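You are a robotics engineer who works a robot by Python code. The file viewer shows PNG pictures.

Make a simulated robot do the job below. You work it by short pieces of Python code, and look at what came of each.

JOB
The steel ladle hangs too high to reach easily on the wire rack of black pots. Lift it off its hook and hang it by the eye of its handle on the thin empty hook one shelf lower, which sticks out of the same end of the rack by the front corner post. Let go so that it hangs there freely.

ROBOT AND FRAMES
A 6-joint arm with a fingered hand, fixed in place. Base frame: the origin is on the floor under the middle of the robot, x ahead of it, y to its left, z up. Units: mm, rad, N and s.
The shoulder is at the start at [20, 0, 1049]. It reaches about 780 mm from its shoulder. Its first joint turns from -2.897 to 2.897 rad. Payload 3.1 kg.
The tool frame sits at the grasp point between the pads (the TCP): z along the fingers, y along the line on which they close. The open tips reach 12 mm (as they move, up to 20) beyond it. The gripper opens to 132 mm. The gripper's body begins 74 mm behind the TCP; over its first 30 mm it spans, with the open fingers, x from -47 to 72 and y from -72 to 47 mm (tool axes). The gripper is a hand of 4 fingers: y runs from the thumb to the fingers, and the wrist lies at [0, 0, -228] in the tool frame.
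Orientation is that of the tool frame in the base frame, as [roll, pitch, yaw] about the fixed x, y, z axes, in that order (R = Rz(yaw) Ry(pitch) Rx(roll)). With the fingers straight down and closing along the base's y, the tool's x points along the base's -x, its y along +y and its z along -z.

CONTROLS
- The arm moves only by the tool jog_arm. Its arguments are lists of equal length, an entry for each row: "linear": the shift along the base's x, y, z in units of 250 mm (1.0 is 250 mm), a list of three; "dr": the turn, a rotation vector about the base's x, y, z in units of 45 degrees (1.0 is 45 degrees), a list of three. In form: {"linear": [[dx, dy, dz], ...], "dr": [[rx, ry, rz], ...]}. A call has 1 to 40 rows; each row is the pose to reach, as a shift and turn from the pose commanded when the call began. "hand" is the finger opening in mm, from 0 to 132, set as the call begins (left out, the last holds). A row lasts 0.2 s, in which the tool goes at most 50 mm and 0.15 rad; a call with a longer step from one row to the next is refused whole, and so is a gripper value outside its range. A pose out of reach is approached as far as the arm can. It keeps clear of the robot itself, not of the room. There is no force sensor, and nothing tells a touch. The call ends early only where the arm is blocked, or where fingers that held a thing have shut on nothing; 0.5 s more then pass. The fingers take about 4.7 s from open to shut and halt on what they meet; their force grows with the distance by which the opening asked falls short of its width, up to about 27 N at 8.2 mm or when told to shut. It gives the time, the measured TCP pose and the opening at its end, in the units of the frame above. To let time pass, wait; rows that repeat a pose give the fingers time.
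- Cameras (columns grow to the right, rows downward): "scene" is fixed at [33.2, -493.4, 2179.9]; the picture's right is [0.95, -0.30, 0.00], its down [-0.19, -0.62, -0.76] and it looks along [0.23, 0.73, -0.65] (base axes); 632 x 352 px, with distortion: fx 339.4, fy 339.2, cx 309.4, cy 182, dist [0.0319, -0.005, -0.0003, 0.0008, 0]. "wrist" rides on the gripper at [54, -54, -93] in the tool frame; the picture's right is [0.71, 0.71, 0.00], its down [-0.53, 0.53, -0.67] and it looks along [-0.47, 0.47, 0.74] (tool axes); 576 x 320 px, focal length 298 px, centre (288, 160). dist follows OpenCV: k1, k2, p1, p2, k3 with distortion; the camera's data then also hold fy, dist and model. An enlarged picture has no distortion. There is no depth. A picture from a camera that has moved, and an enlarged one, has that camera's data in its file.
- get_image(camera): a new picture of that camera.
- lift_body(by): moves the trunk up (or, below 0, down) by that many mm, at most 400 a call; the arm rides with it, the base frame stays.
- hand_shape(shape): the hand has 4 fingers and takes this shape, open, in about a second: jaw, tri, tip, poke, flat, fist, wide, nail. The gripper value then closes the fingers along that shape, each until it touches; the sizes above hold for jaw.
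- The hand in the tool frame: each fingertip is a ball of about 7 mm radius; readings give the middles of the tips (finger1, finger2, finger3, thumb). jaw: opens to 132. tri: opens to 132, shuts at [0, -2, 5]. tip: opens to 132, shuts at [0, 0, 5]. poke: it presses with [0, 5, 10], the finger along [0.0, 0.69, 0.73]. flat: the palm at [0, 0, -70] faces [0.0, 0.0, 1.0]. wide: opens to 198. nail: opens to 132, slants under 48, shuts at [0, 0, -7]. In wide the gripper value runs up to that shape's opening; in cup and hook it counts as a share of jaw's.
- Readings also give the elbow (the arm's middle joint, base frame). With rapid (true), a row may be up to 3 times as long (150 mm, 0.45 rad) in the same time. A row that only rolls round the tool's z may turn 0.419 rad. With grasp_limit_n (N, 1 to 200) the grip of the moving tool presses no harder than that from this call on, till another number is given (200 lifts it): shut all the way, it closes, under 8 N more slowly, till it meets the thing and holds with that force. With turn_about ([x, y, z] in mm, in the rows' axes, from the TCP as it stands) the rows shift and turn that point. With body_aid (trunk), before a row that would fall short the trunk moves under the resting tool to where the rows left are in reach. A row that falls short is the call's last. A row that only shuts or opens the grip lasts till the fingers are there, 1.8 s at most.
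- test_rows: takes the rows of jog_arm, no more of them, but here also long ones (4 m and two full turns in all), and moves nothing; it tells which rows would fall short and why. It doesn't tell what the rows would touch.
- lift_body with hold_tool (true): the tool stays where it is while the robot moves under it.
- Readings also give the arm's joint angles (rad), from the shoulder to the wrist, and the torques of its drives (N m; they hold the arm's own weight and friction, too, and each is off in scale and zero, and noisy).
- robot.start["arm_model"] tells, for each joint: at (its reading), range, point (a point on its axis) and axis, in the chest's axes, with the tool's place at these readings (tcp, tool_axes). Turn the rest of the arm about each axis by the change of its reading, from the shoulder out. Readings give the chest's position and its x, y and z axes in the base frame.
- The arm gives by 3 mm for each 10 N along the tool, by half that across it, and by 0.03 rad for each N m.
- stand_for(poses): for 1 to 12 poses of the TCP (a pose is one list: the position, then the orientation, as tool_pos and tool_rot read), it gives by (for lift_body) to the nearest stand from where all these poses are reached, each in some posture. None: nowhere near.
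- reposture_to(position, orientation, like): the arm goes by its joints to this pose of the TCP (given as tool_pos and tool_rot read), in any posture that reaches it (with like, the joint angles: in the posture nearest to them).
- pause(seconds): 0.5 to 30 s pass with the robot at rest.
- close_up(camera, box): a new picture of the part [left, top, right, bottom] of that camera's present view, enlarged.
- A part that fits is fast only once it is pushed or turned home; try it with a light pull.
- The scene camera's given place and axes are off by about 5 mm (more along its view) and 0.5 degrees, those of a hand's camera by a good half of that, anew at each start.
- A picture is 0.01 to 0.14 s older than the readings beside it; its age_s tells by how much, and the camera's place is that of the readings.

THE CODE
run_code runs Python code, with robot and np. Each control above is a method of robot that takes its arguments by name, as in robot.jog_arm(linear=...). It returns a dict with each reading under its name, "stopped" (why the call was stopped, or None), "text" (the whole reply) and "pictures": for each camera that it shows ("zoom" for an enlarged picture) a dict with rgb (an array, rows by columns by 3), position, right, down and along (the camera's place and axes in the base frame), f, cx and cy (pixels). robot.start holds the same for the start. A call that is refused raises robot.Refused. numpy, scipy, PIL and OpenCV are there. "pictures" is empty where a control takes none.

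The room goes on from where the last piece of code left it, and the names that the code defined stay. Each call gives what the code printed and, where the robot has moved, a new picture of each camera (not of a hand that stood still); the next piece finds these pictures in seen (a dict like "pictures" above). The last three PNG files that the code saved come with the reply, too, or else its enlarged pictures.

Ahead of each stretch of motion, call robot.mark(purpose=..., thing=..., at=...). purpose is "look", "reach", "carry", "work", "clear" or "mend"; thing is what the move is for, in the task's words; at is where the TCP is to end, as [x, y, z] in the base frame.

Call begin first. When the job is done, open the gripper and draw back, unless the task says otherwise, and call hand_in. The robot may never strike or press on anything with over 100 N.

Request:
begin()

```text
The code runs in /workdir/runs/start0.
t: 0.0
tool_pos: [336.3, -58.9, 1187.6]
tool_rot: [-3.141, -0.001, 3.141]
finger_gap: 131.7
shape: jaw
fingertips: [[71.6, -0.6, 5.4], [0.1, 72.2, 5.1], [-72.3, 0.2, 4.8], [0.1, -73.5, 5.1]]
joint angles: [0.187, 0.122, 0.0, 1.201, 0.0, 1.819, -1.758]
joint torques: [-0.17, -6.82, 0.06, -3.55, -0.02, 0.03, 0.02]
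elbow: [87.1, -12.9, 1314.8]
trunk travel left (down, up): [-173.0, 213.0]
chest position: [-0.2, 0.7, 1047.8]
chest axes: [[1.0, 0.0, -0.0008], [0.0, 1.0, -0.0006], [0.0008, 0.0006, 1.0]]
at 0 s; pictures: scene, wrist
```

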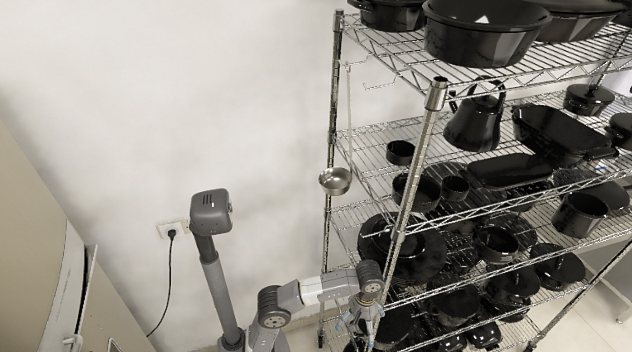

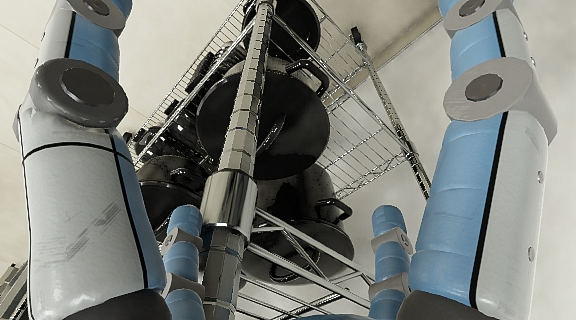

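```python
import json
print({k:v for k,v in robot.start.items() if k not in('pictures','text')})
for c,p in robot.start['pictures'].items():
    print(c,{k:v for k,v in p.items() if k!='rgb'})
z1=robot.close_up(camera='scene',box=[290,30,460,200])
z2=robot.close_up(camera='scene',box=[330,40,435,99])
z3=robot.close_up(camera='scene',box=[320,170,440,270])
for z in (z1,z2,z3):
    p=z['pictures']['zoom'];print(p['rgb'].shape,{k:v for k,v in p.items() if k!='rgb'})
```

```text
{'stopped': None, 't': 0.0, 'tool_pos': [336.3, -58.9, 1187.6], 'tool_rot': [-3.141, -0.001, 3.141], 'finger_gap': 131.7, 'shape': 'jaw', 'fingertips': [[71.6, -0.6, 5.4], [0.1, 72.2, 5.1], [-72.3, 0.2, 4.8], [0.1, -73.5, 5.1]], 'joint angles': [0.187, 0.122, 0.0, 1.201, 0.0, 1.819, -1.758], 'joint torques': [-0.17, -6.82, 0.06, -3.55, -0.02, 0.03, 0.02], 'elbow': [87.1, -12.9, 1314.8], 'trunk travel left (down, up)': [-173.0, 213.0], 'chest position': [-0.2, 0.7, 1047.8], 'chest axes': [[1.0, 0.0, -0.0008], [0.0, 1.0, -0.0006], [0.0008, 0.0006, 1.0]], 'arm_model': {'at': [0.18658, 0.12217, 0.0, 1.20114, 0.0, 1.81811, -1.7572], 'range': [[-2.86234, 2.86234], [-1.46608, 2.05949], [0.0, 0.0], [0.03491, 2.56563], [-2.86234, 2.86234], [-2.00713, 2.00713], [-3.00197, 3.00197]], 'point': [[19.3, -0.5, -150.4], [19.2, -0.6, 0.7], [29.0, -2.6, 82.5], [84.7, -13.2, 269.3], [158.9, -27.3, 323.1], [334.0, -60.3, 368.3], [334.1, -60.3, 298.3]], 'axis': [[0.0008, 0.0006, -1.0], [0.1854, 0.9827, 0.0007], [0.0, 0.0, 0.0], [0.1854, 0.9827, 0.0007], [0.9525, -0.1799, 0.2456], [0.1855, 0.9827, 0.0007], [0.0009, 0.0005, -1.0]], 'slides': [False, False, False, False, False, False, False], 'tcp': [334.2, -60.2, 140.4], 'tool_axes': [[-1.0, 0.0001, -0.0009], [0.0001, 1.0, 0.0005], [0.0009, 0.0005, -1.0]]}}
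scene {'position': array([  33.2, -493.4, 2179.9]), 'right': array([ 0.9548, -0.2972,  0.    ]), 'down': array([-0.1926, -0.6188, -0.7615]), 'along': array([ 0.2263,  0.7271, -0.6481]), 'f': 339.4, 'cx': 309.4, 'cy': 182.0, 'fy': 339.2, 'dist': array([ 0.0319, -0.005 , -0.0003,  0.0008,  0.    ]), 'model': 'radial', 'age_s': 0.08}
wrist {'position': array([ 282. , -112.1, 1279.3]), 'right': array([-7.072e-01,  7.071e-01, -2.000e-04]), 'down': array([0.5262, 0.5265, 0.6676]), 'along': array([ 0.4722,  0.4721, -0.7445]), 'f': 298.1, 'cx': 288.0, 'cy': 160.0, 'age_s': 0.081}
(351, 632, 3) {'position': array([  33.2, -493.4, 2179.9]), 'right': array([ 0.9548, -0.2972,  0.    ]), 'down': array([-0.1926, -0.6188, -0.7615]), 'along': array([ 0.2263,  0.7271, -0.6481]), 'f': 704.5, 'cx': 180.9, 'cy': 313.6, 'age_s': 0.08}
(351, 632, 3) {'position': array([  33.2, -493.4, 2179.9]), 'right': array([ 0.9548, -0.2972,  0.    ]), 'down': array([-0.1926, -0.6188, -0.7615]), 'along': array([ 0.2263,  0.7271, -0.6481]), 'f': 2029.7, 'cx': -118.2, 'cy': 844.4, 'age_s': 0.08}
(351, 632, 3) {'position': array([  33.2, -493.4, 2179.9]), 'right': array([ 0.9548, -0.2972,  0.    ]), 'down': array([-0.1926, -0.6188, -0.7615]), 'along': array([ 0.2263,  0.7271, -0.6481]), 'f': 1193.1, 'cx': 69.2, 'cy': 42.2, 'age_s': 0.08}
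at 0 s; pictures: 002_zoom.png, 003_zoom.png, 004_zoom.png
```

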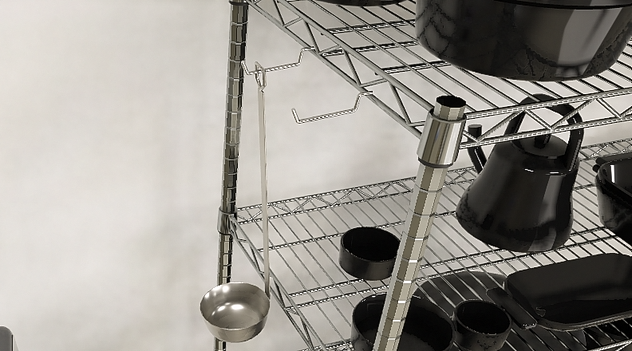

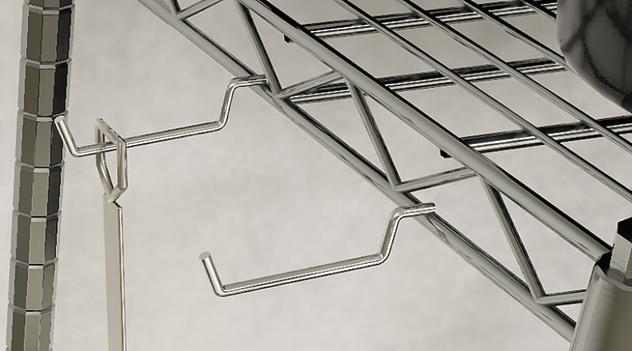

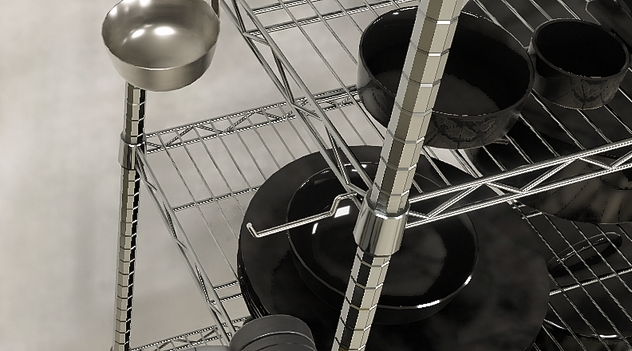

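```python
from PIL import Image
import cv2
def zoom(cam,box,name=None):
    p=robot.close_up(camera=cam,box=box)['pictures']['zoom']
    if name: Image.fromarray(p['rgb']).resize((p['rgb'].shape[1]*2,p['rgb'].shape[0]*2),Image.LANCZOS).save(name)
    return p
S={}
S['eye']=zoom('scene',[325,52,385,86],'a.png')
S['bowl']=zoom('scene',[300,158,375,200],'b.png')
S['hook']=zoom('scene',[355,215,415,249],'c.png')
for k,p in S.items(): print(k,{a:b for a,b in p.items() if a in('f','cx','cy')})
```

```text
eye {'f': 3521.0, 'cx': -154.8, 'cy': 1342.8}
bowl {'f': 2832.0, 'cx': 81.9, 'cy': 200.5}
hook {'f': 3503.9, 'cx': -462.0, 'cy': -340.2}
at 0 s; pictures: a.png, b.png, c.png
```

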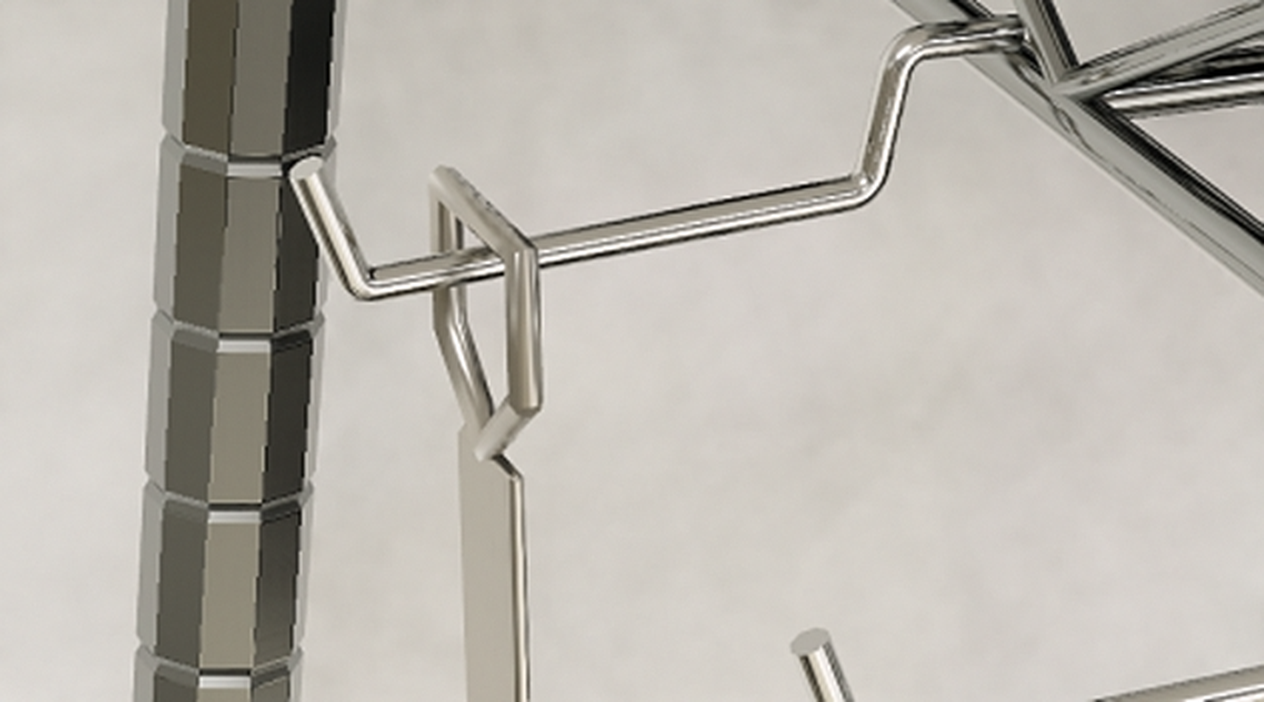

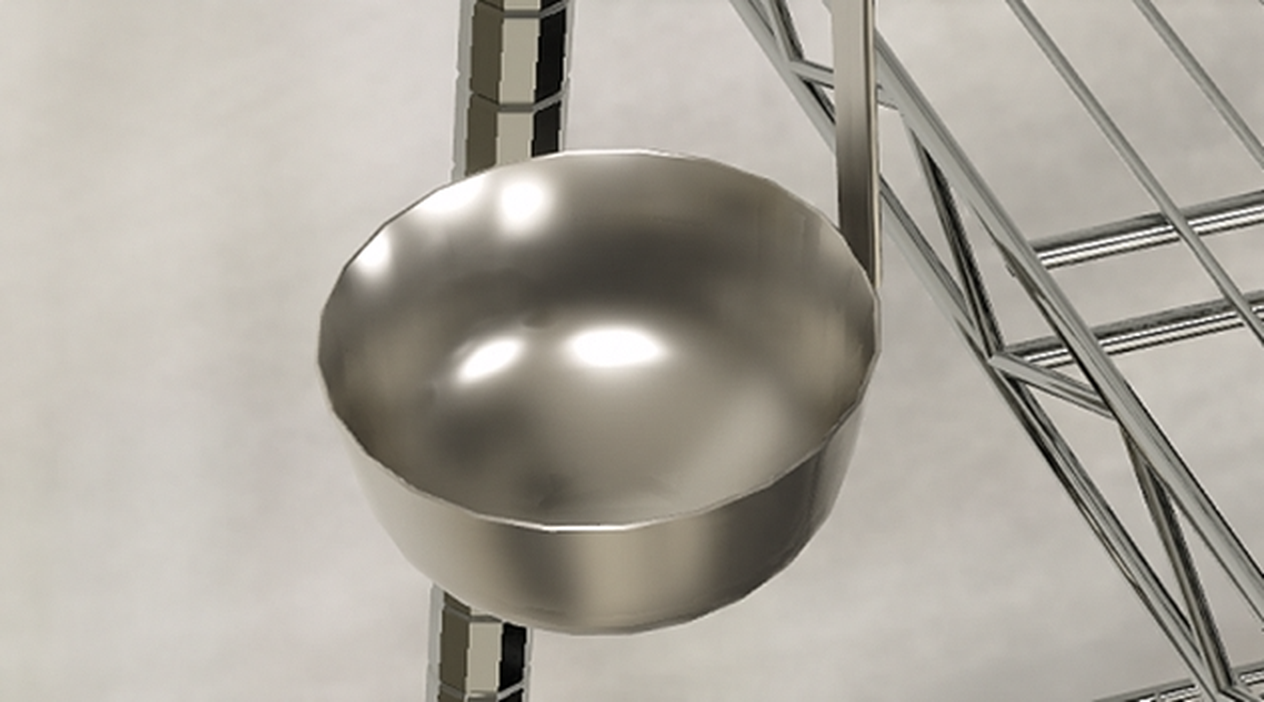

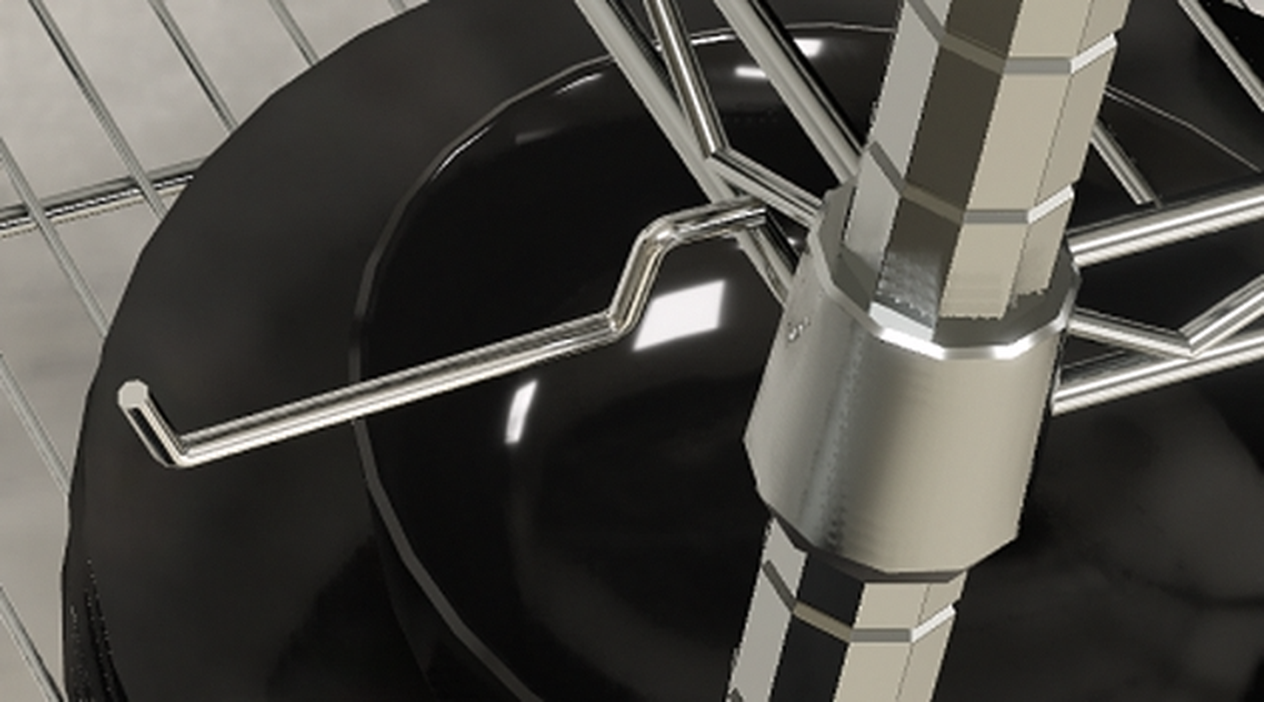

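```python
def ray(p,u,v):
    if 'dist' in p:
        K=np.array([[p['f'],0,p['cx']],[0,p['fy'],p['cy']],[0,0,1]])
        x,y=cv2.undistortPoints(np.array([[[u,v]]],float),K,np.array(p['dist'])).ravel()
    else:
        x=(u-p['cx'])/p['f'];y=(v-p['cy'])/p['f']
    d=x*np.array(p['right'])+y*np.array(p['down'])+np.array(p['along'])
    return np.array(p['position'],float),d/np.linalg.norm(d)
def proj(p,X):
    d=np.array(X,float)-p['position']
    x=d@p['right']/(d@p['along']);y=d@p['down']/(d@p['along'])
    if 'dist' in p:
        k1,k2,p1,p2,k3=p['dist'];r=x*x+y*y;s=1+k1*r+k2*r*r
        x,y=x*s+2*p1*x*y+p2*(r+2*x*x),y*s+p1*(r+2*y*y)+2*p2*x*y
    return np.array([p['cx']+p['f']*x,p['cy']+p['f']*y])
def tri(rays):
    A=np.zeros((3,3));b=np.zeros(3)
    for o,d in rays:
        M=np.eye(3)-np.outer(d,d);A+=M;b+=M@o
    X=np.linalg.solve(A,b)
    return X,[np.linalg.norm(np.cross(X-o,d)) for o,d in rays]
P0=robot.start['pictures']
Image.fromarray(P0['scene']['rgb']).resize((1896,1056),Image.LANCZOS).save('a.png')
Image.fromarray(P0['wrist']['rgb']).resize((1728,960),Image.LANCZOS).save('b.png')
S['low']=zoom('scene',[240,220,476,352],'c.png')
print({a:b for a,b in S['low'].items() if a in('f','cx','cy')})
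```

```text
{'f': 909.0, 'cx': 187.5, 'cy': -101.1}
at 0 s; pictures: a.png, b.png, c.png
```

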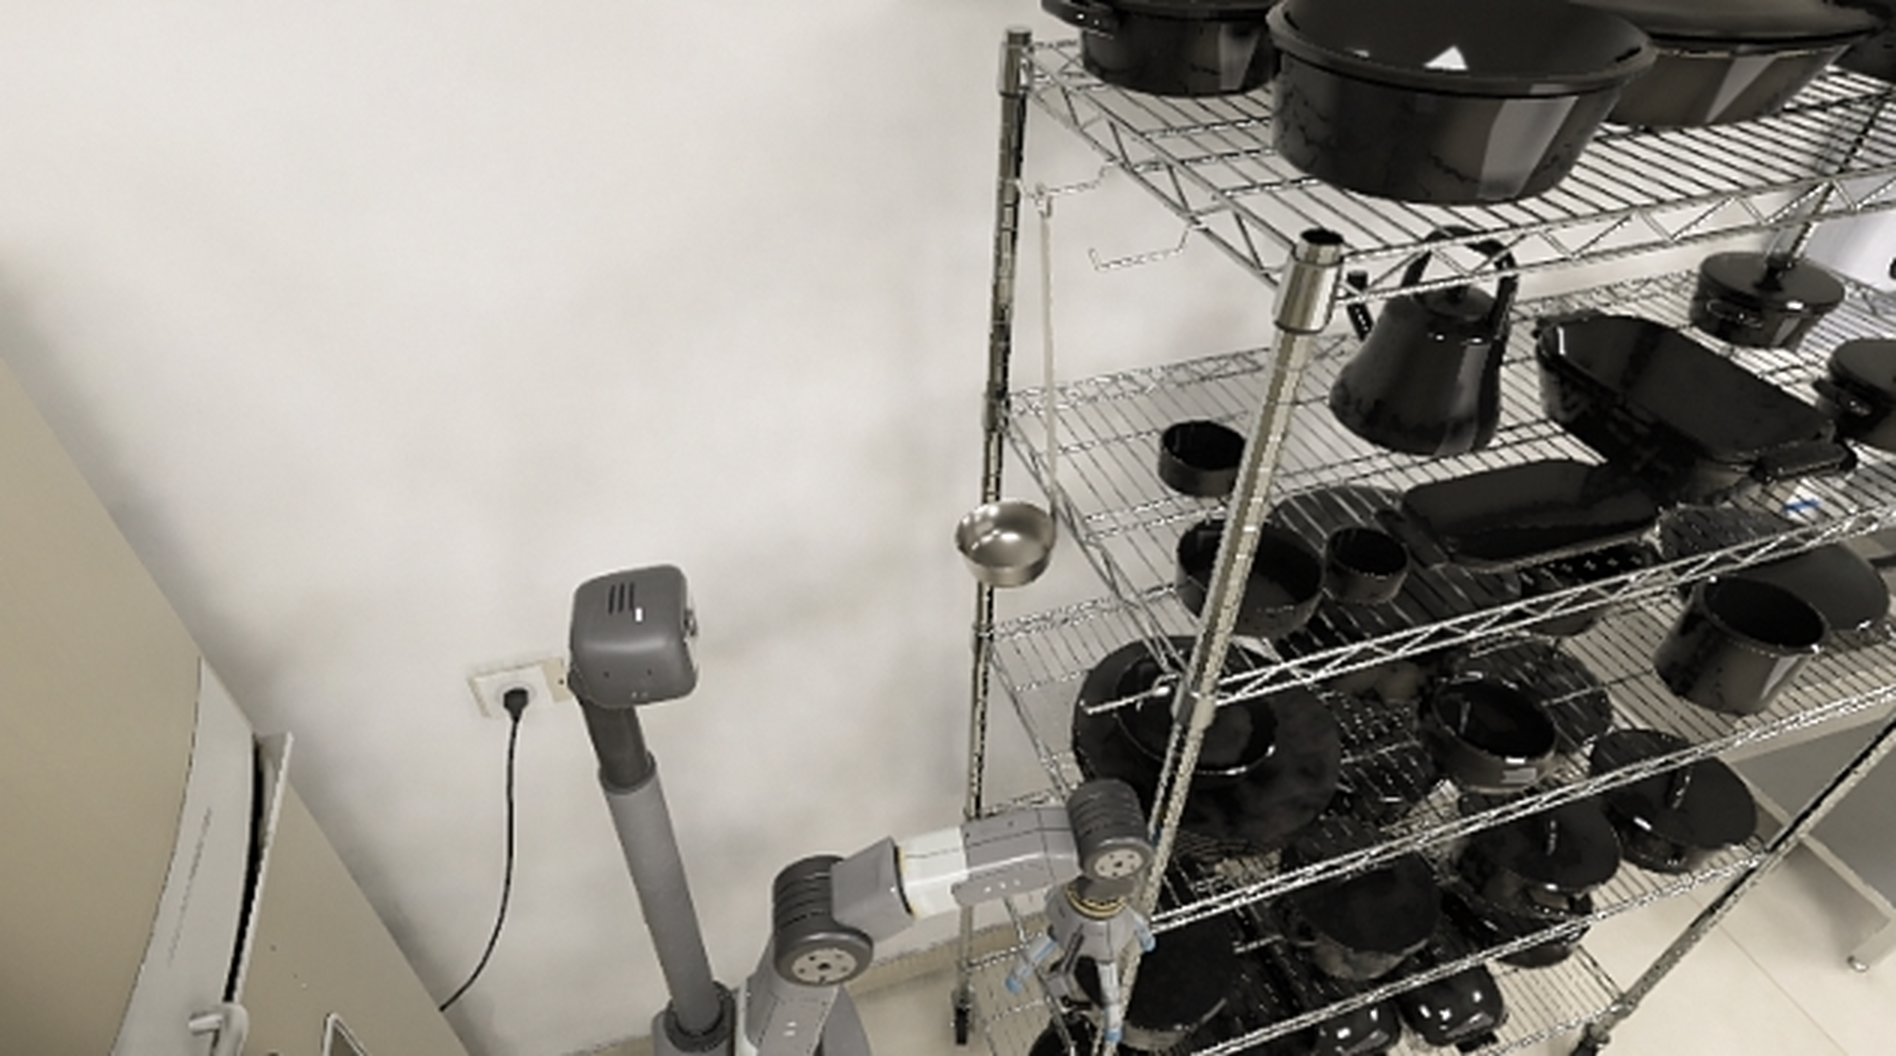

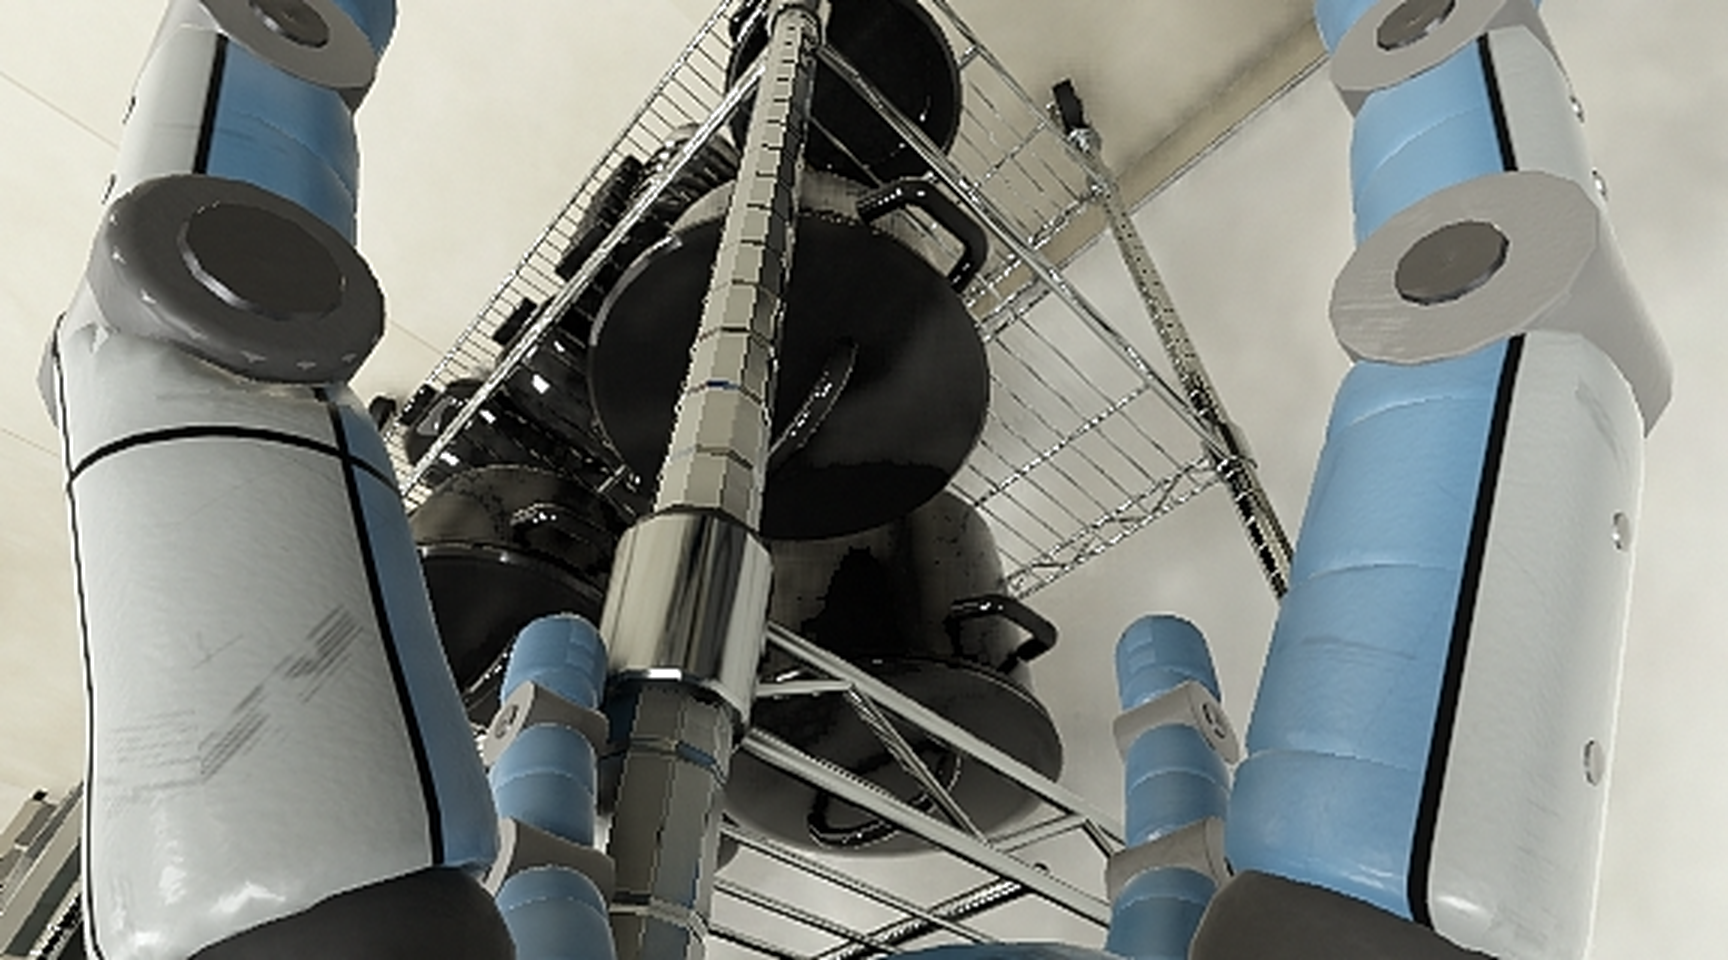

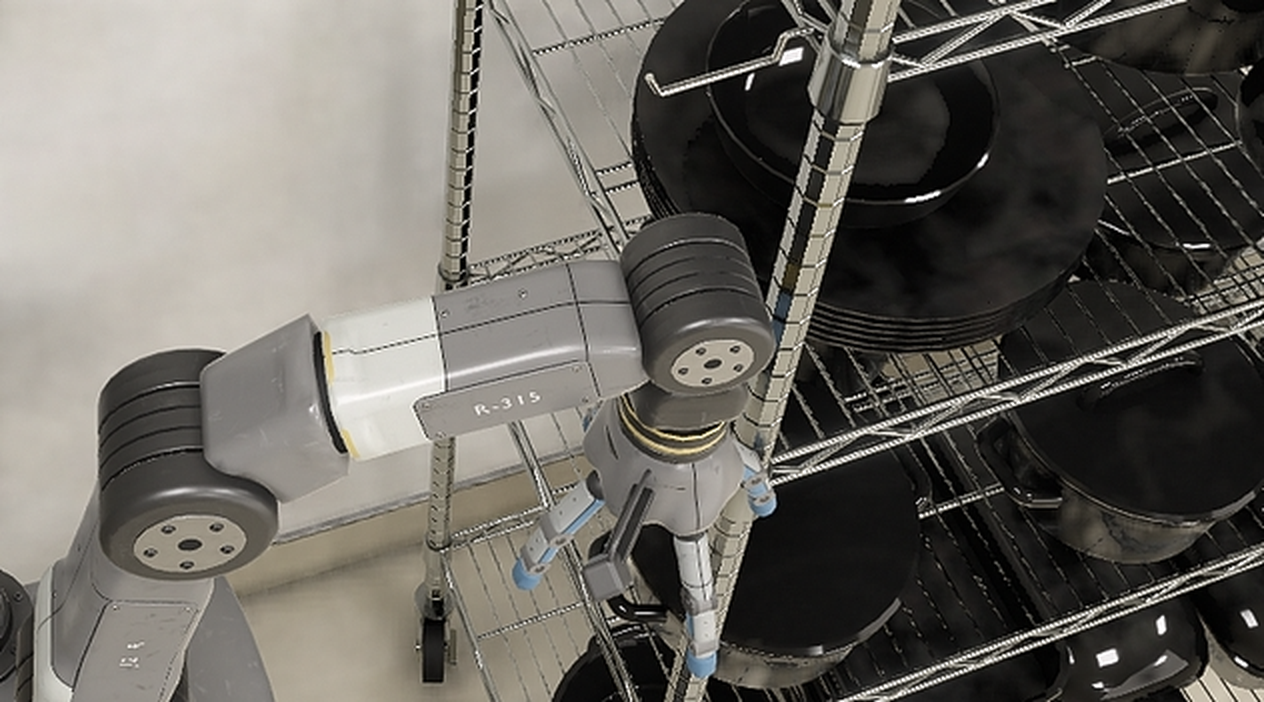

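```python
def R2(p,u,v,s=2): return ray(p,(u+.5)/s-.5,(v+.5)/s-.5)
def vline(rays):
    A=[];b=[]
    for o,d in rays:
        n=np.array([-d[1],d[0]]);n/=np.linalg.norm(n);A.append(n);b.append(n@o[:2])
    A=np.array(A);b=np.array(b);x=np.linalg.lstsq(A,b,rcond=None)[0];return x,A@x-b
sc,wr=P0['scene'],P0['wrist']
fp,res=vline([R2(sc,1322,240,3),R2(S['hook'],1008,30),R2(S['hook'],835,690),R2(S['low'],775,370),R2(wr,660,940,3),R2(wr,708,490,3),R2(wr,790,50,3)])
print(fp,res)
bp,res=vline([R2(S['eye'],255,60),R2(S['eye'],222,660),R2(S['low'],458,230),R2(S['low'],437,520),R2(wr,1275,570,3),R2(wr,1130,250,3)])
print(bp,res)
def at_xy(r,xy):
    o,d=r;t=(np.array(xy)-o[:2])@d[:2]/(d[:2]@d[:2]);return o+t*d
print('front top',at_xy(R2(sc,1322,238,3),fp),'back top',at_xy(R2(sc,1018,35,3),bp))
print('front collar2',at_xy(R2(S['hook'],945,265),fp),'back',at_xy(R2(sc,997,402,3),bp))
print('front collar3 (wrist)',at_xy(R2(wr,675,720,3),fp),'back',at_xy(R2(S['low'],454,268),bp))
```

```text
[395.76231729 -44.05711654] [ 2.10043018 -0.03025231 -0.43231311 -1.06599292 -4.16222     1.07489439
  2.54571595]
[422.48892774 489.6083982 ] [ 4.59670941  4.2893248  -0.83750886 -8.83126162  1.51362744 -0.72318137]
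front top [ 397.18386716  -45.21158909 1945.22312414] back top [ 426.45637955  488.01863245 1919.37592201]
front collar2 [ 395.51850429  -43.86060882 1581.93506618] back [ 424.84877163  488.66729165 1513.55243341]
front collar3 (wrist) [ 395.3544398   -43.38427601 1195.21465912] back [419.75095329 490.68388237 680.25165719]
at 0 s; pictures: none, as the robot has not moved
```

```python
S['hand']=zoom('scene',[325,295,415,352],'a.png')
S['ftop']=zoom('scene',[400,70,480,116],'b.png')
S['btop']=zoom('scene',[315,2,385,42],'c.png')
```

```text
at 0 s; pictures: a.png, b.png, c.png
```

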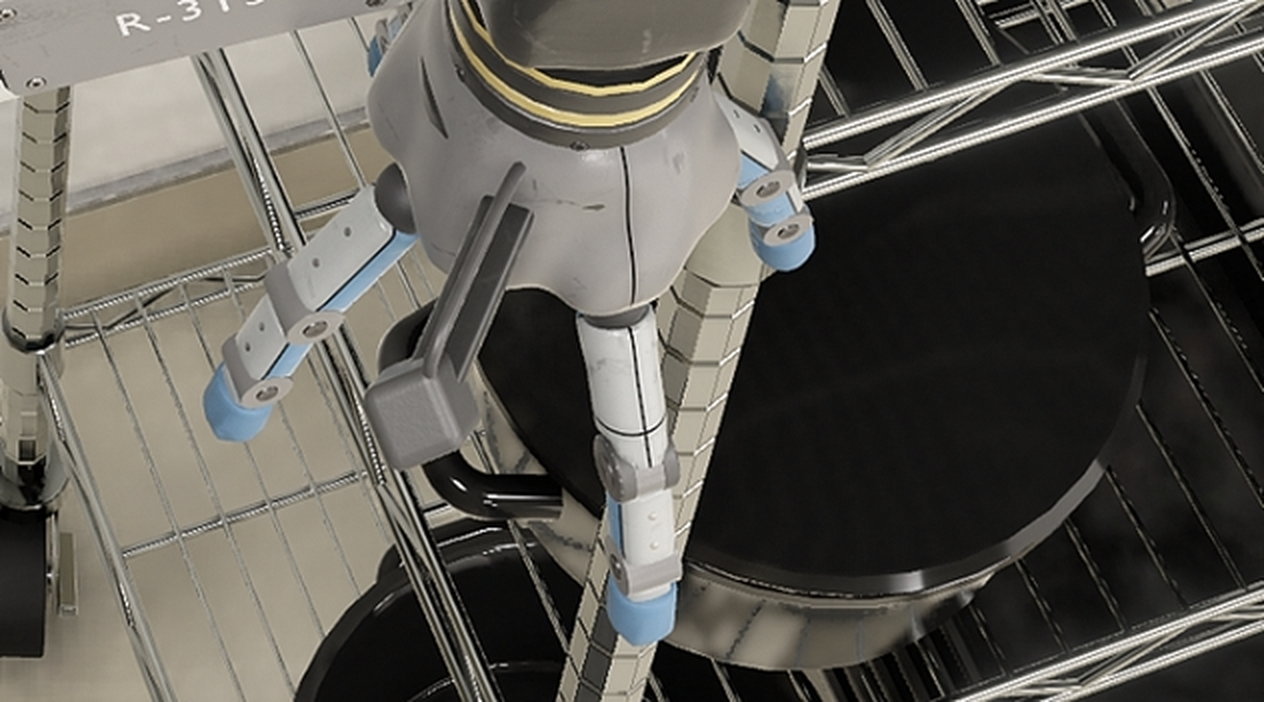

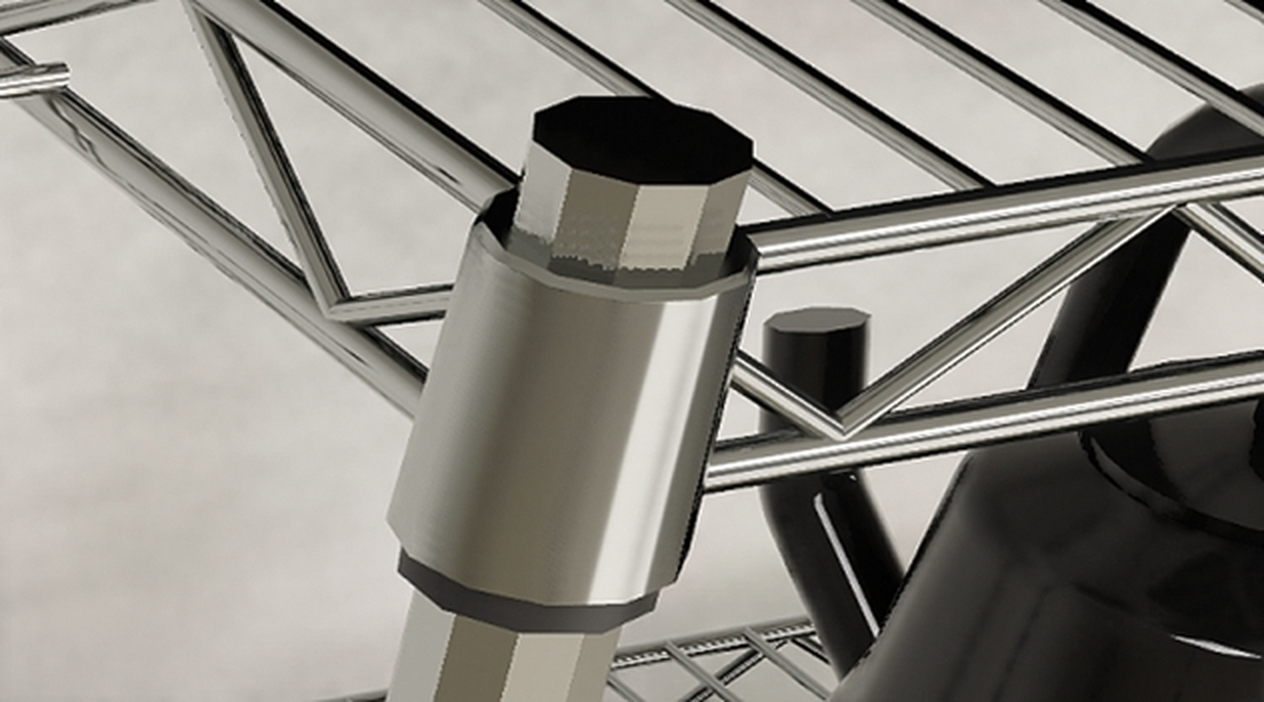

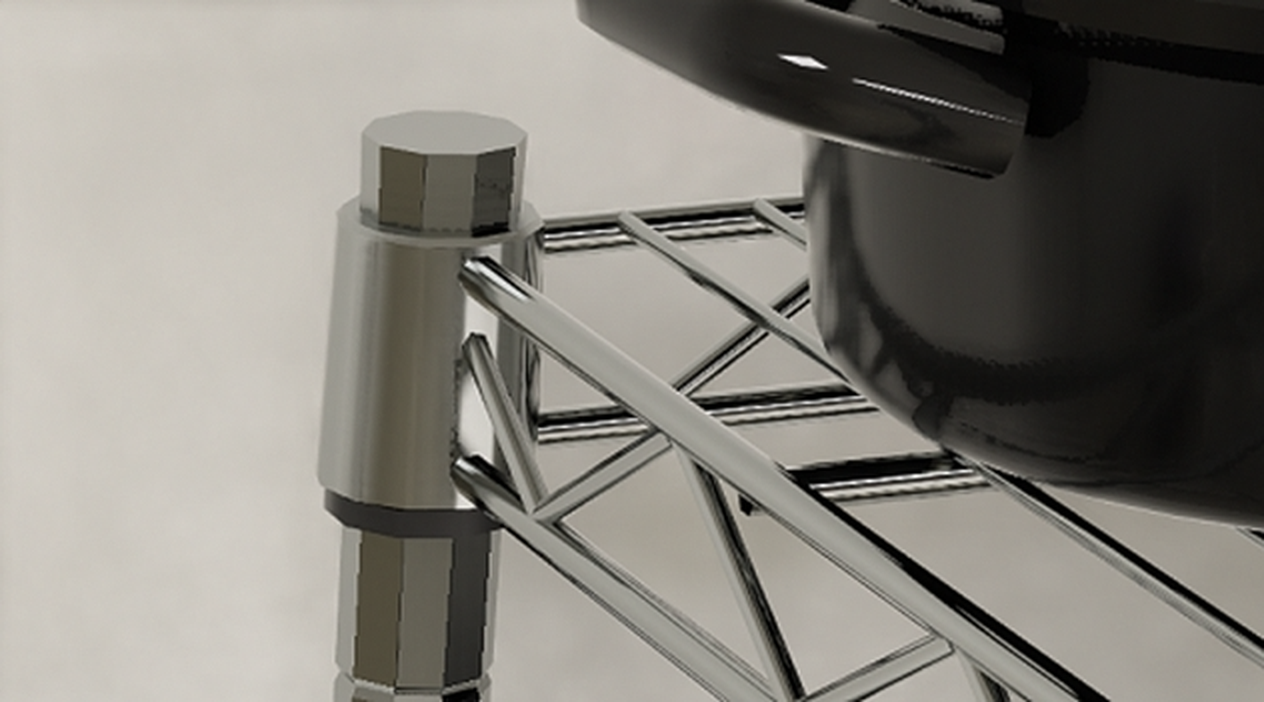

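```python
S['b2']=zoom('scene',[305,120,375,160],'a.png')
S['b3']=zoom('scene',[300,192,370,232],'b.png')
S['w0']=zoom('wrist',[150,150,400,290],'c.png')
```

```text
at 0 s; pictures: a.png, b.png, c.png
```

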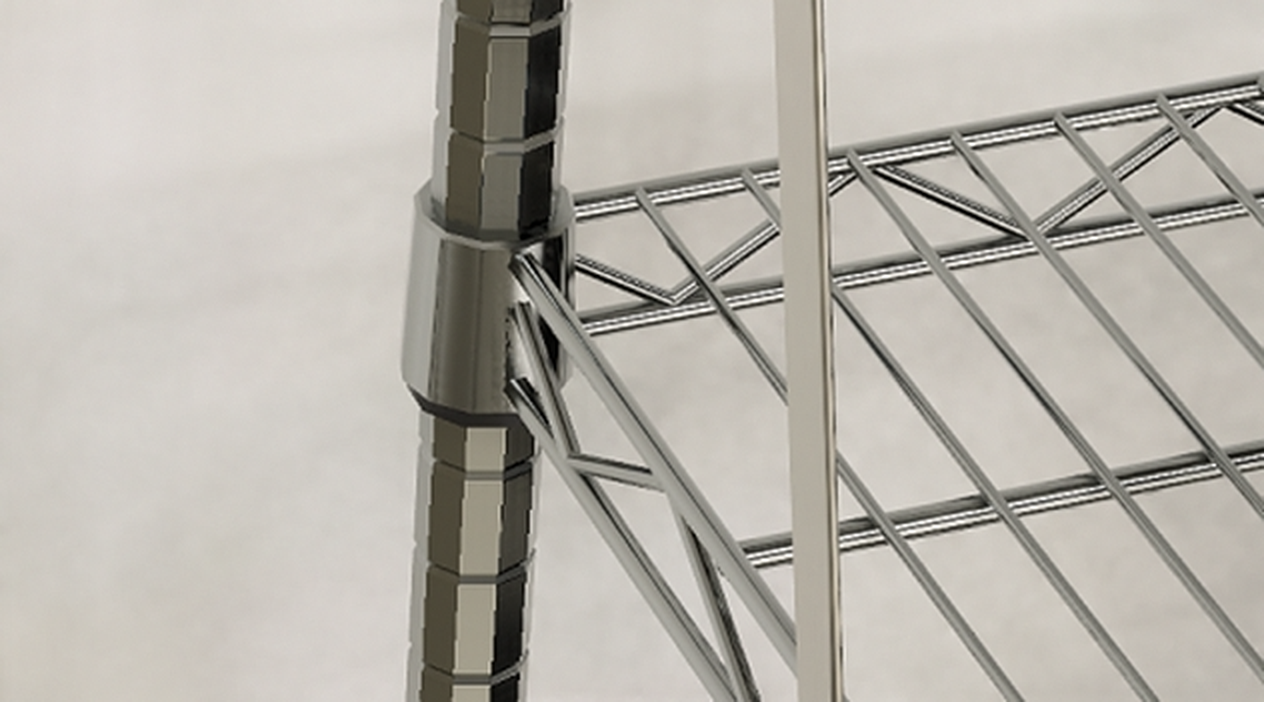

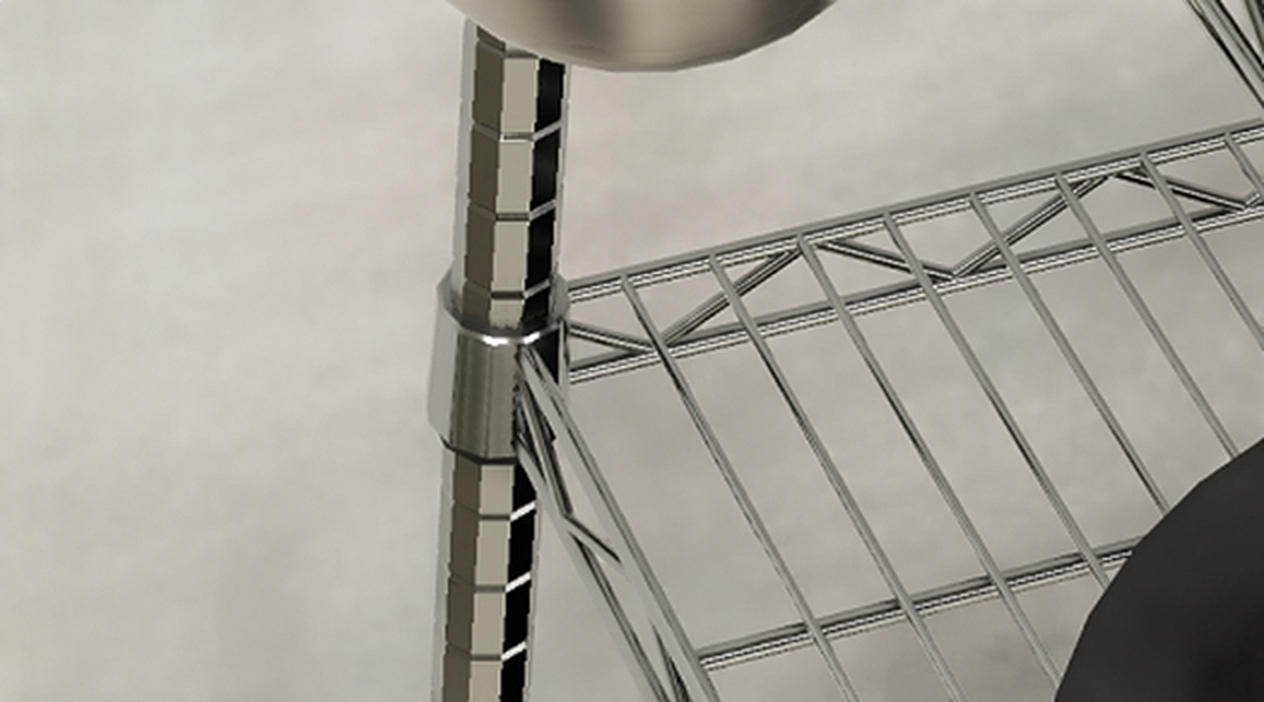

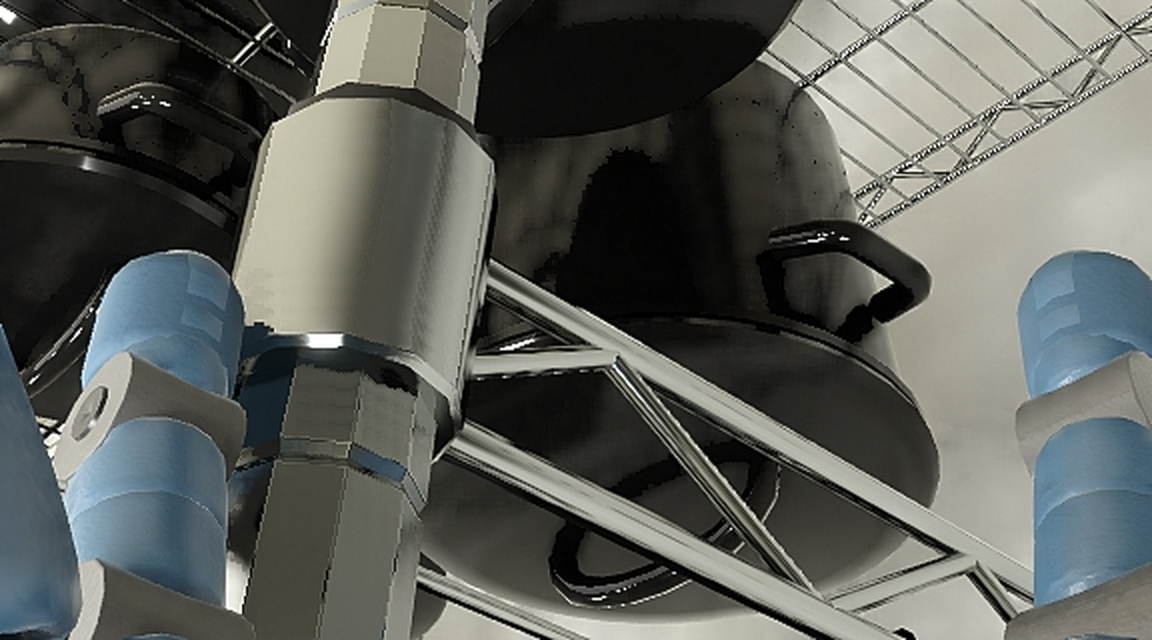

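```python
from scipy.spatial.transform import Rotation as Rot
from scipy.optimize import least_squares
np.set_printoptions(precision=3,suppress=True,linewidth=160)
def corr(p,c):
    # c: rotvec(3) in camera axes, shift(3) in camera axes
    q=dict(p);A=np.array([p['right'],p['down'],p['along']]).T
    U,_,Vt=np.linalg.svd(A);A=U@Vt
    B=A@Rot.from_rotvec(c[:3]).as_matrix()
    q['right'],q['down'],q['along']=B.T;q['position']=np.array(p['position'])+A@c[3:6];return q
def pr2(p,X,s=2): return (proj(p,X)+.5)*s-.5
def pose(r): return np.array(r['tool_pos'],float),Rot.from_euler('xyz',r['tool_rot']).as_matrix()
t0,R0=pose(robot.start)
tips0=[t0+R0@np.array(t) for t in robot.start['fingertips']]
def sd(r,xy):
    o,d=r;n=np.array([-d[1],d[0]]);n/=np.linalg.norm(n);return n@(np.array(xy)-o[:2])
def resid(x,v=False):
    cs,cw=x[:6],x[6:12];F=x[12:14];B=x[14:16];zt,z1,z2,z3,z4,z5=x[16:22];rad=x[22]
    s={k:corr(p,cs) for k,p in S.items() if k!='w0'};w0=corr(S['w0'],cw);w=corr(wr,cw)
    r=[]
    r+=list(cs[:3]/0.006)+list(cs[3:]/np.array([4,4,7]))+list(cw[:3]/0.004)+list(cw[3:]/2.5)
    for k,xy,z,uv,sg in [('ftop',F,zt,(644,140),2),('btop',B,zt,(445,133),2),('ftop',F,z1,(614,240),4),('btop',B,z1,(439,215),4),('b2',B,z2,(494,208),4),('hook',F,z2,(944,262),4),('b3',B,z3,(503,297),4),('low',B,z4,(454,270),3),('low',B,z5,(438,540),3)]:
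        r+=list((pr2(s[k],[*xy,z])-uv)/sg)
    for i,uv in [(0,(238,418)),(3,(640,618)),(2,(785,245))]:
        r+=list((pr2(s['hand'],tips0[i])-uv)/8)
    r+=list((pr2(w0,[*F,z3])-(348,425))/10)
    for p,uv,xy,sc_ in [(w0,(243,620),F,2),(w0,(413,620),F,2),(w0,(318,70),F,2),(w0,(480,70),F,2),(s['ftop'],(400,660),F,2),(s['ftop'],(610,665),F,2),(s['hook'],(893,50),F,2),(s['hook'],(1098,110),F,2),(s['eye'],(165,60),B,2),(s['eye'],(338,60),B,2),(s['b3'],(440,550),B,2),(s['b3'],(535,550),B,2)]:
        r.append((abs(sd(R2(p,*uv,sc_),xy))-rad)/0.4)
    r.append(sd(R2(w,790,50,3),F)/2);r.append(sd(R2(w,1275,570,3),B)/3);r.append(sd(R2(w,1130,250,3),B)/4)
    r+=list((pr2(w,[*B,z4],3)-(1236,468))/6)
    r+=list((pr2(w,[*B,z5],3)-(1103,190))/8)
    return np.array(r)
x0=np.r_[np.zeros(12),420,-20,420,450,1930,1910,1550,1180,780,300,12.5]
o=least_squares(resid,x0,x_scale=np.r_[[.005]*3,[4]*3,[.005]*3,[4]*3,[10]*10,1]);print(o.x);print(o.fun)
print(np.sqrt(np.diag(np.linalg.inv(o.jac.T@o.jac))))
xb=o.x
```

```text
[  -0.007    0.003   -0.005    1.033    3.292    2.329   -0.006    0.009    0.01    -0.801   -1.79    -1.178  411.213  -33.007  401.442  418.877 1930.99
 1919.26  1554.172 1184.306  758.808  252.802   11.47 ]
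[-1.161  0.531 -0.856  0.258  0.823  0.333 -1.417  2.224  2.459 -0.32  -0.716 -0.471  0.195  0.172 -0.831 -0.188  0.952 -0.223 -0.143  0.548 -0.111 -0.028
  0.02   0.022 -0.133  0.024 -0.057 -0.267  0.044 -0.123  0.376 -0.034  0.119  0.569 -0.479  0.379  0.226  0.071 -8.373 -2.746  5.537 -0.136  0.626  0.813
  0.203  1.255  1.751  0.889  0.291 -0.11  -0.595  0.876 -0.775 -0.869  0.016 -0.681 -0.091]
[ 0.001  0.003  0.003  2.244  2.578  5.413  0.003  0.003  0.003  1.412  1.788  2.45   1.937  2.142  2.601  4.906  3.853  3.811  2.894  3.55   7.051 11.3
  0.159]
at 0 s; pictures: none, as the robot has not moved
```

```python
def resid2(x):
    r=resid(x);r[38]=0;return r
o=least_squares(resid2,x0,x_scale=np.r_[[.005]*3,[4]*3,[.005]*3,[4]*3,[10]*10,1],loss='soft_l1');print(o.x);print(o.fun)
xb=o.x;cs=xb[:6];F=xb[12:14];B=xb[14:16]
e=(B-F)/np.linalg.norm(B-F);n=np.array([e[1],-e[0]]);print('end dir',e,'inward',n,np.linalg.norm(B-F))
s={k:corr(p,cs) for k,p in S.items() if k!='w0'}
def hit(r,P,N):
    o,d=r;return o+d*((np.array(P)-o)@N/(d@N))
n3=np.r_[n,0];e3=np.r_[e,0];F3=np.r_[F,0]
for k,root,pts in [('eye',(990,36),[(1025,33),(905,45),(866,190),(368,287),(305,168),(480,208),(483,447),(495,690)]),('hook',(742,214),[(765,210),(660,230),(618,325),(180,455),(133,393)])]:
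    Rr=hit(R2(s[k],*root),F3,n3);print(k,'root',Rr)
    for uv in pts: print('  ',uv,hit(R2(s[k],*uv),Rr,e3))
    if k=='eye':
        for uv in [(858,20),(860,280),(335,400),(598,338),(600,632)]: print('  bowl',uv,hit(R2(s['bowl'],*uv),Rr,e3))
# rack long direction from front rails
for k,a,b in [('ftop',(770,250),(1255,175)),('b2',(590,205),(1255,88)),('b3',(580,288),(1255,130))]:
    A=hit(R2(s[k],*a),[0,0,1500],np.array([0,0,1.]));Bb=hit(R2(s[k],*b),[0,0,1500],np.array([0,0,1.]));d=Bb-A;print(np.degrees(np.arctan2(d[1],d[0])))
```

```text
[  -0.007    0.006   -0.003   -1.22     2.278   -0.694   -0.002    0.005    0.001   -0.83     0.92     0.287  409.802  -35.492  401.782  416.497 1934.075
 1922.36  1557.594 1187.895  760.253  255.88    11.825]
[-1.116  0.955 -0.49  -0.305  0.57  -0.099 -0.381  1.136  0.344 -0.332  0.368  0.115  0.111  0.174 -0.764 -0.206  0.915 -0.227 -0.108  0.522 -0.061 -0.197
  0.039  0.16  -0.085 -0.018 -0.067  0.263  0.052  0.094  0.557 -0.179  0.212  0.169 -0.616  0.086 -1.129 -0.152  0.     0.104  0.833  0.557 -0.31  -0.073
 -0.66   0.287  0.912 -0.066 -0.499 -1.124  0.525  1.253  0.118 -0.192  0.542  0.041  0.291]
end dir [-0.018  1.   ] inward [1.    0.018] 452.0604292201036
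eye root [ 405.458  209.323 1891.645]
   (1025, 33) [ 409.783  209.399 1891.5  ]
   (905, 45) [ 395.033  209.138 1891.805]
   (866, 190) [ 392.296  209.089 1875.903]
   (368, 287) [ 332.302  208.025 1872.134]
   (305, 168) [ 323.846  207.875 1886.365]
   (480, 208) [ 345.076  208.251 1879.449]
   (483, 447) [ 347.815  208.3   1851.837]
   (495, 690) [ 351.875  208.372 1822.2  ]
  bowl (858, 20) [ 380.373  208.878 1596.035]
  bowl (860, 280) [ 386.295  208.983 1536.865]
  bowl (335, 400) [ 287.027  207.221 1535.171]
  bowl (598, 338) [ 336.156  208.093 1536.451]
  bowl (600, 632) [ 340.897  208.177 1464.255]
hook root [ 409.123    2.76  1525.629]
   (765, 210) [ 412.414    2.818 1525.229]
   (660, 230) [ 397.515    2.554 1526.706]
   (618, 325) [ 394.484    2.5   1510.035]
   (180, 455) [ 334.457    1.435 1507.281]
   (133, 393) [ 326.415    1.292 1521.878]
0.6908828882987711
0.7246734322980289
0.7890093523709707
at 0 s; pictures: none, as the robot has not moved
```

```python
am=robot.start['arm_model'];qa=np.array(am['at']);AP=np.array(am['point']);AX=np.array(am['axis']);rng=np.array(am['range'])
def fk(q,cz):
    R=np.eye(3);t=np.array([-0.2,0.7,cz]);pts=[]
    for i in range(7):
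        pts.append(R@AP[i]+t)
        if i==2: continue
        Ri=Rot.from_rotvec(AX[i]/np.linalg.norm(AX[i])*(q[i]-qa[i])).as_matrix()
        t=t+R@(AP[i]-Ri@AP[i]);R=R@Ri
    return R@np.array(am['tcp'])+t,R@np.array(am['tool_axes']).T,np.array(pts)
idx=[0,1,3,4,5,6]
def ik(P,Rm,cz,q0):
    def f(x):
        q=np.zeros(7);q[idx]=x;p,R,_=fk(q,cz);return np.r_[p-P,200*Rot.from_matrix(R@Rm.T).as_rotvec()]
    o=least_squares(f,np.array(q0)[idx]);q=np.zeros(7);q[idx]=o.x;return q,np.linalg.norm(o.fun)
def toolR(pitch,yaw):
    z=np.array([np.cos(pitch)*np.cos(yaw),np.cos(pitch)*np.sin(yaw),np.sin(pitch)]);l=np.array([-np.sin(yaw),np.cos(yaw),0]);u=np.cross(z,l)
    x=(l-u)/2**.5;y=(l+u)/2**.5
    return np.array([x,y,z]).T
Rg=toolR(np.radians(6.9),np.radians(0.8));print(np.linalg.det(Rg),Rg@np.array([54,-54,-93]))
print('mast',hit(R2(sc,695,1020,3),[0,0,0],np.array([0,1.,0])),hit(R2(sc,635,630,3),[0,0,0],np.array([0,1.,0])))
eul=lambda R:list(Rot.from_matrix(R).as_euler('xyz'))
for P,cz in [((358,208,1730),1260),((330,208,1755),1260),((290,208,1722),1260),((305,2,1388),895),((360,2,1365),895)]:
    q,e_=ik(np.array(P),Rg,cz,[-.5,0,1,-.5,1,-1.5]);print(P,q,round(e_,2),fk(q,cz)[2][3])
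print(robot.stand_for(poses=[[358,208,1730]+eul(Rg),[335,208,1755]+eul(Rg),[290,208,1722]+eul(Rg)])['text'])
print(robot.stand_for(poses=[[305,2,1388]+eul(Rg),[360,2,1365]+eul(Rg),[290,2,1358]+eul(Rg)])['text'])
```

```text
0.9999999999999997 [-83.144  -1.161 -86.987]
mast [ -45.02     0.    1211.926] [  -8.665    0.    1720.369]
Traceback (most recent call last):
  File "code9", line 24, in <module>
    q,e_=ik(np.array(P),Rg,cz,[-.5,0,1,-.5,1,-1.5]);print(P,q,round(e_,2),fk(q,cz)[2][3])
         ~~^^^^^^^^^^^^^^^^^^^^^^^^^^^^^^^^^^^^^^^^
  File "code9", line 15, in ik
    o=least_squares(f,np.array(q0)[idx]);q=np.zeros(7);q[idx]=o.x;return q,np.linalg.norm(o.fun)
                      ~~~~~~~~~~~~^^^^^
IndexError: index 6 is out of bounds for axis 0 with size 6
at 0 s; pictures: none, as the robot has not moved
```

```python
for P,cz in [((358,208,1730),1260),((330,208,1755),1260),((290,208,1722),1260),((305,2,1388),895),((360,2,1365),895)]:
    q,e_=ik(np.array(P),Rg,cz,[-.5,0,0,1,-.5,1,-1.5]);print(P,q,round(e_,2),fk(q,cz)[2][3])
print(robot.stand_for(poses=[[358,208,1730]+eul(Rg),[335,208,1755]+eul(Rg),[290,208,1722]+eul(Rg)])['text'])
print(robot.stand_for(poses=[[305,2,1388]+eul(Rg),[360,2,1365]+eul(Rg),[290,2,1358]+eul(Rg)])['text'])
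S['mast']=zoom('scene',[110,170,420,352],'a.png')
print(pr2(corr(S['mast'],cs),[20,0,1049]),pr2(corr(S['mast'],cs),[87,-13,1315]))
```

```text
(358, 208, 1730) [-1.066 -0.058  0.     1.099 -1.403  1.065  0.244] 0.0 [  27.407   15.522 1536.901]
(330, 208, 1755) [-1.177 -0.02   0.     0.935 -1.412  1.176  0.122] 0.0 [  29.617   25.968 1536.044]
(290, 208, 1722) [-1.354 -0.167  0.     1.246 -1.569  1.311  0.306] 0.0 [  16.117  -12.27  1537.165]
(305, 2, 1388) [ 0.016 -0.536  0.     1.342  0.05   0.646 -0.822] 0.0 [ -92.601    1.704 1148.953]
(360, 2, 1365) [ 0.009 -0.451  0.     1.424  0.049  0.478 -0.827] 0.0 [ -70.566    0.668 1157.563]
by: None
by: 0.0
[601.805 708.335] [664.408 534.606]
at 0 s; pictures: scene, wrist, a.png
```

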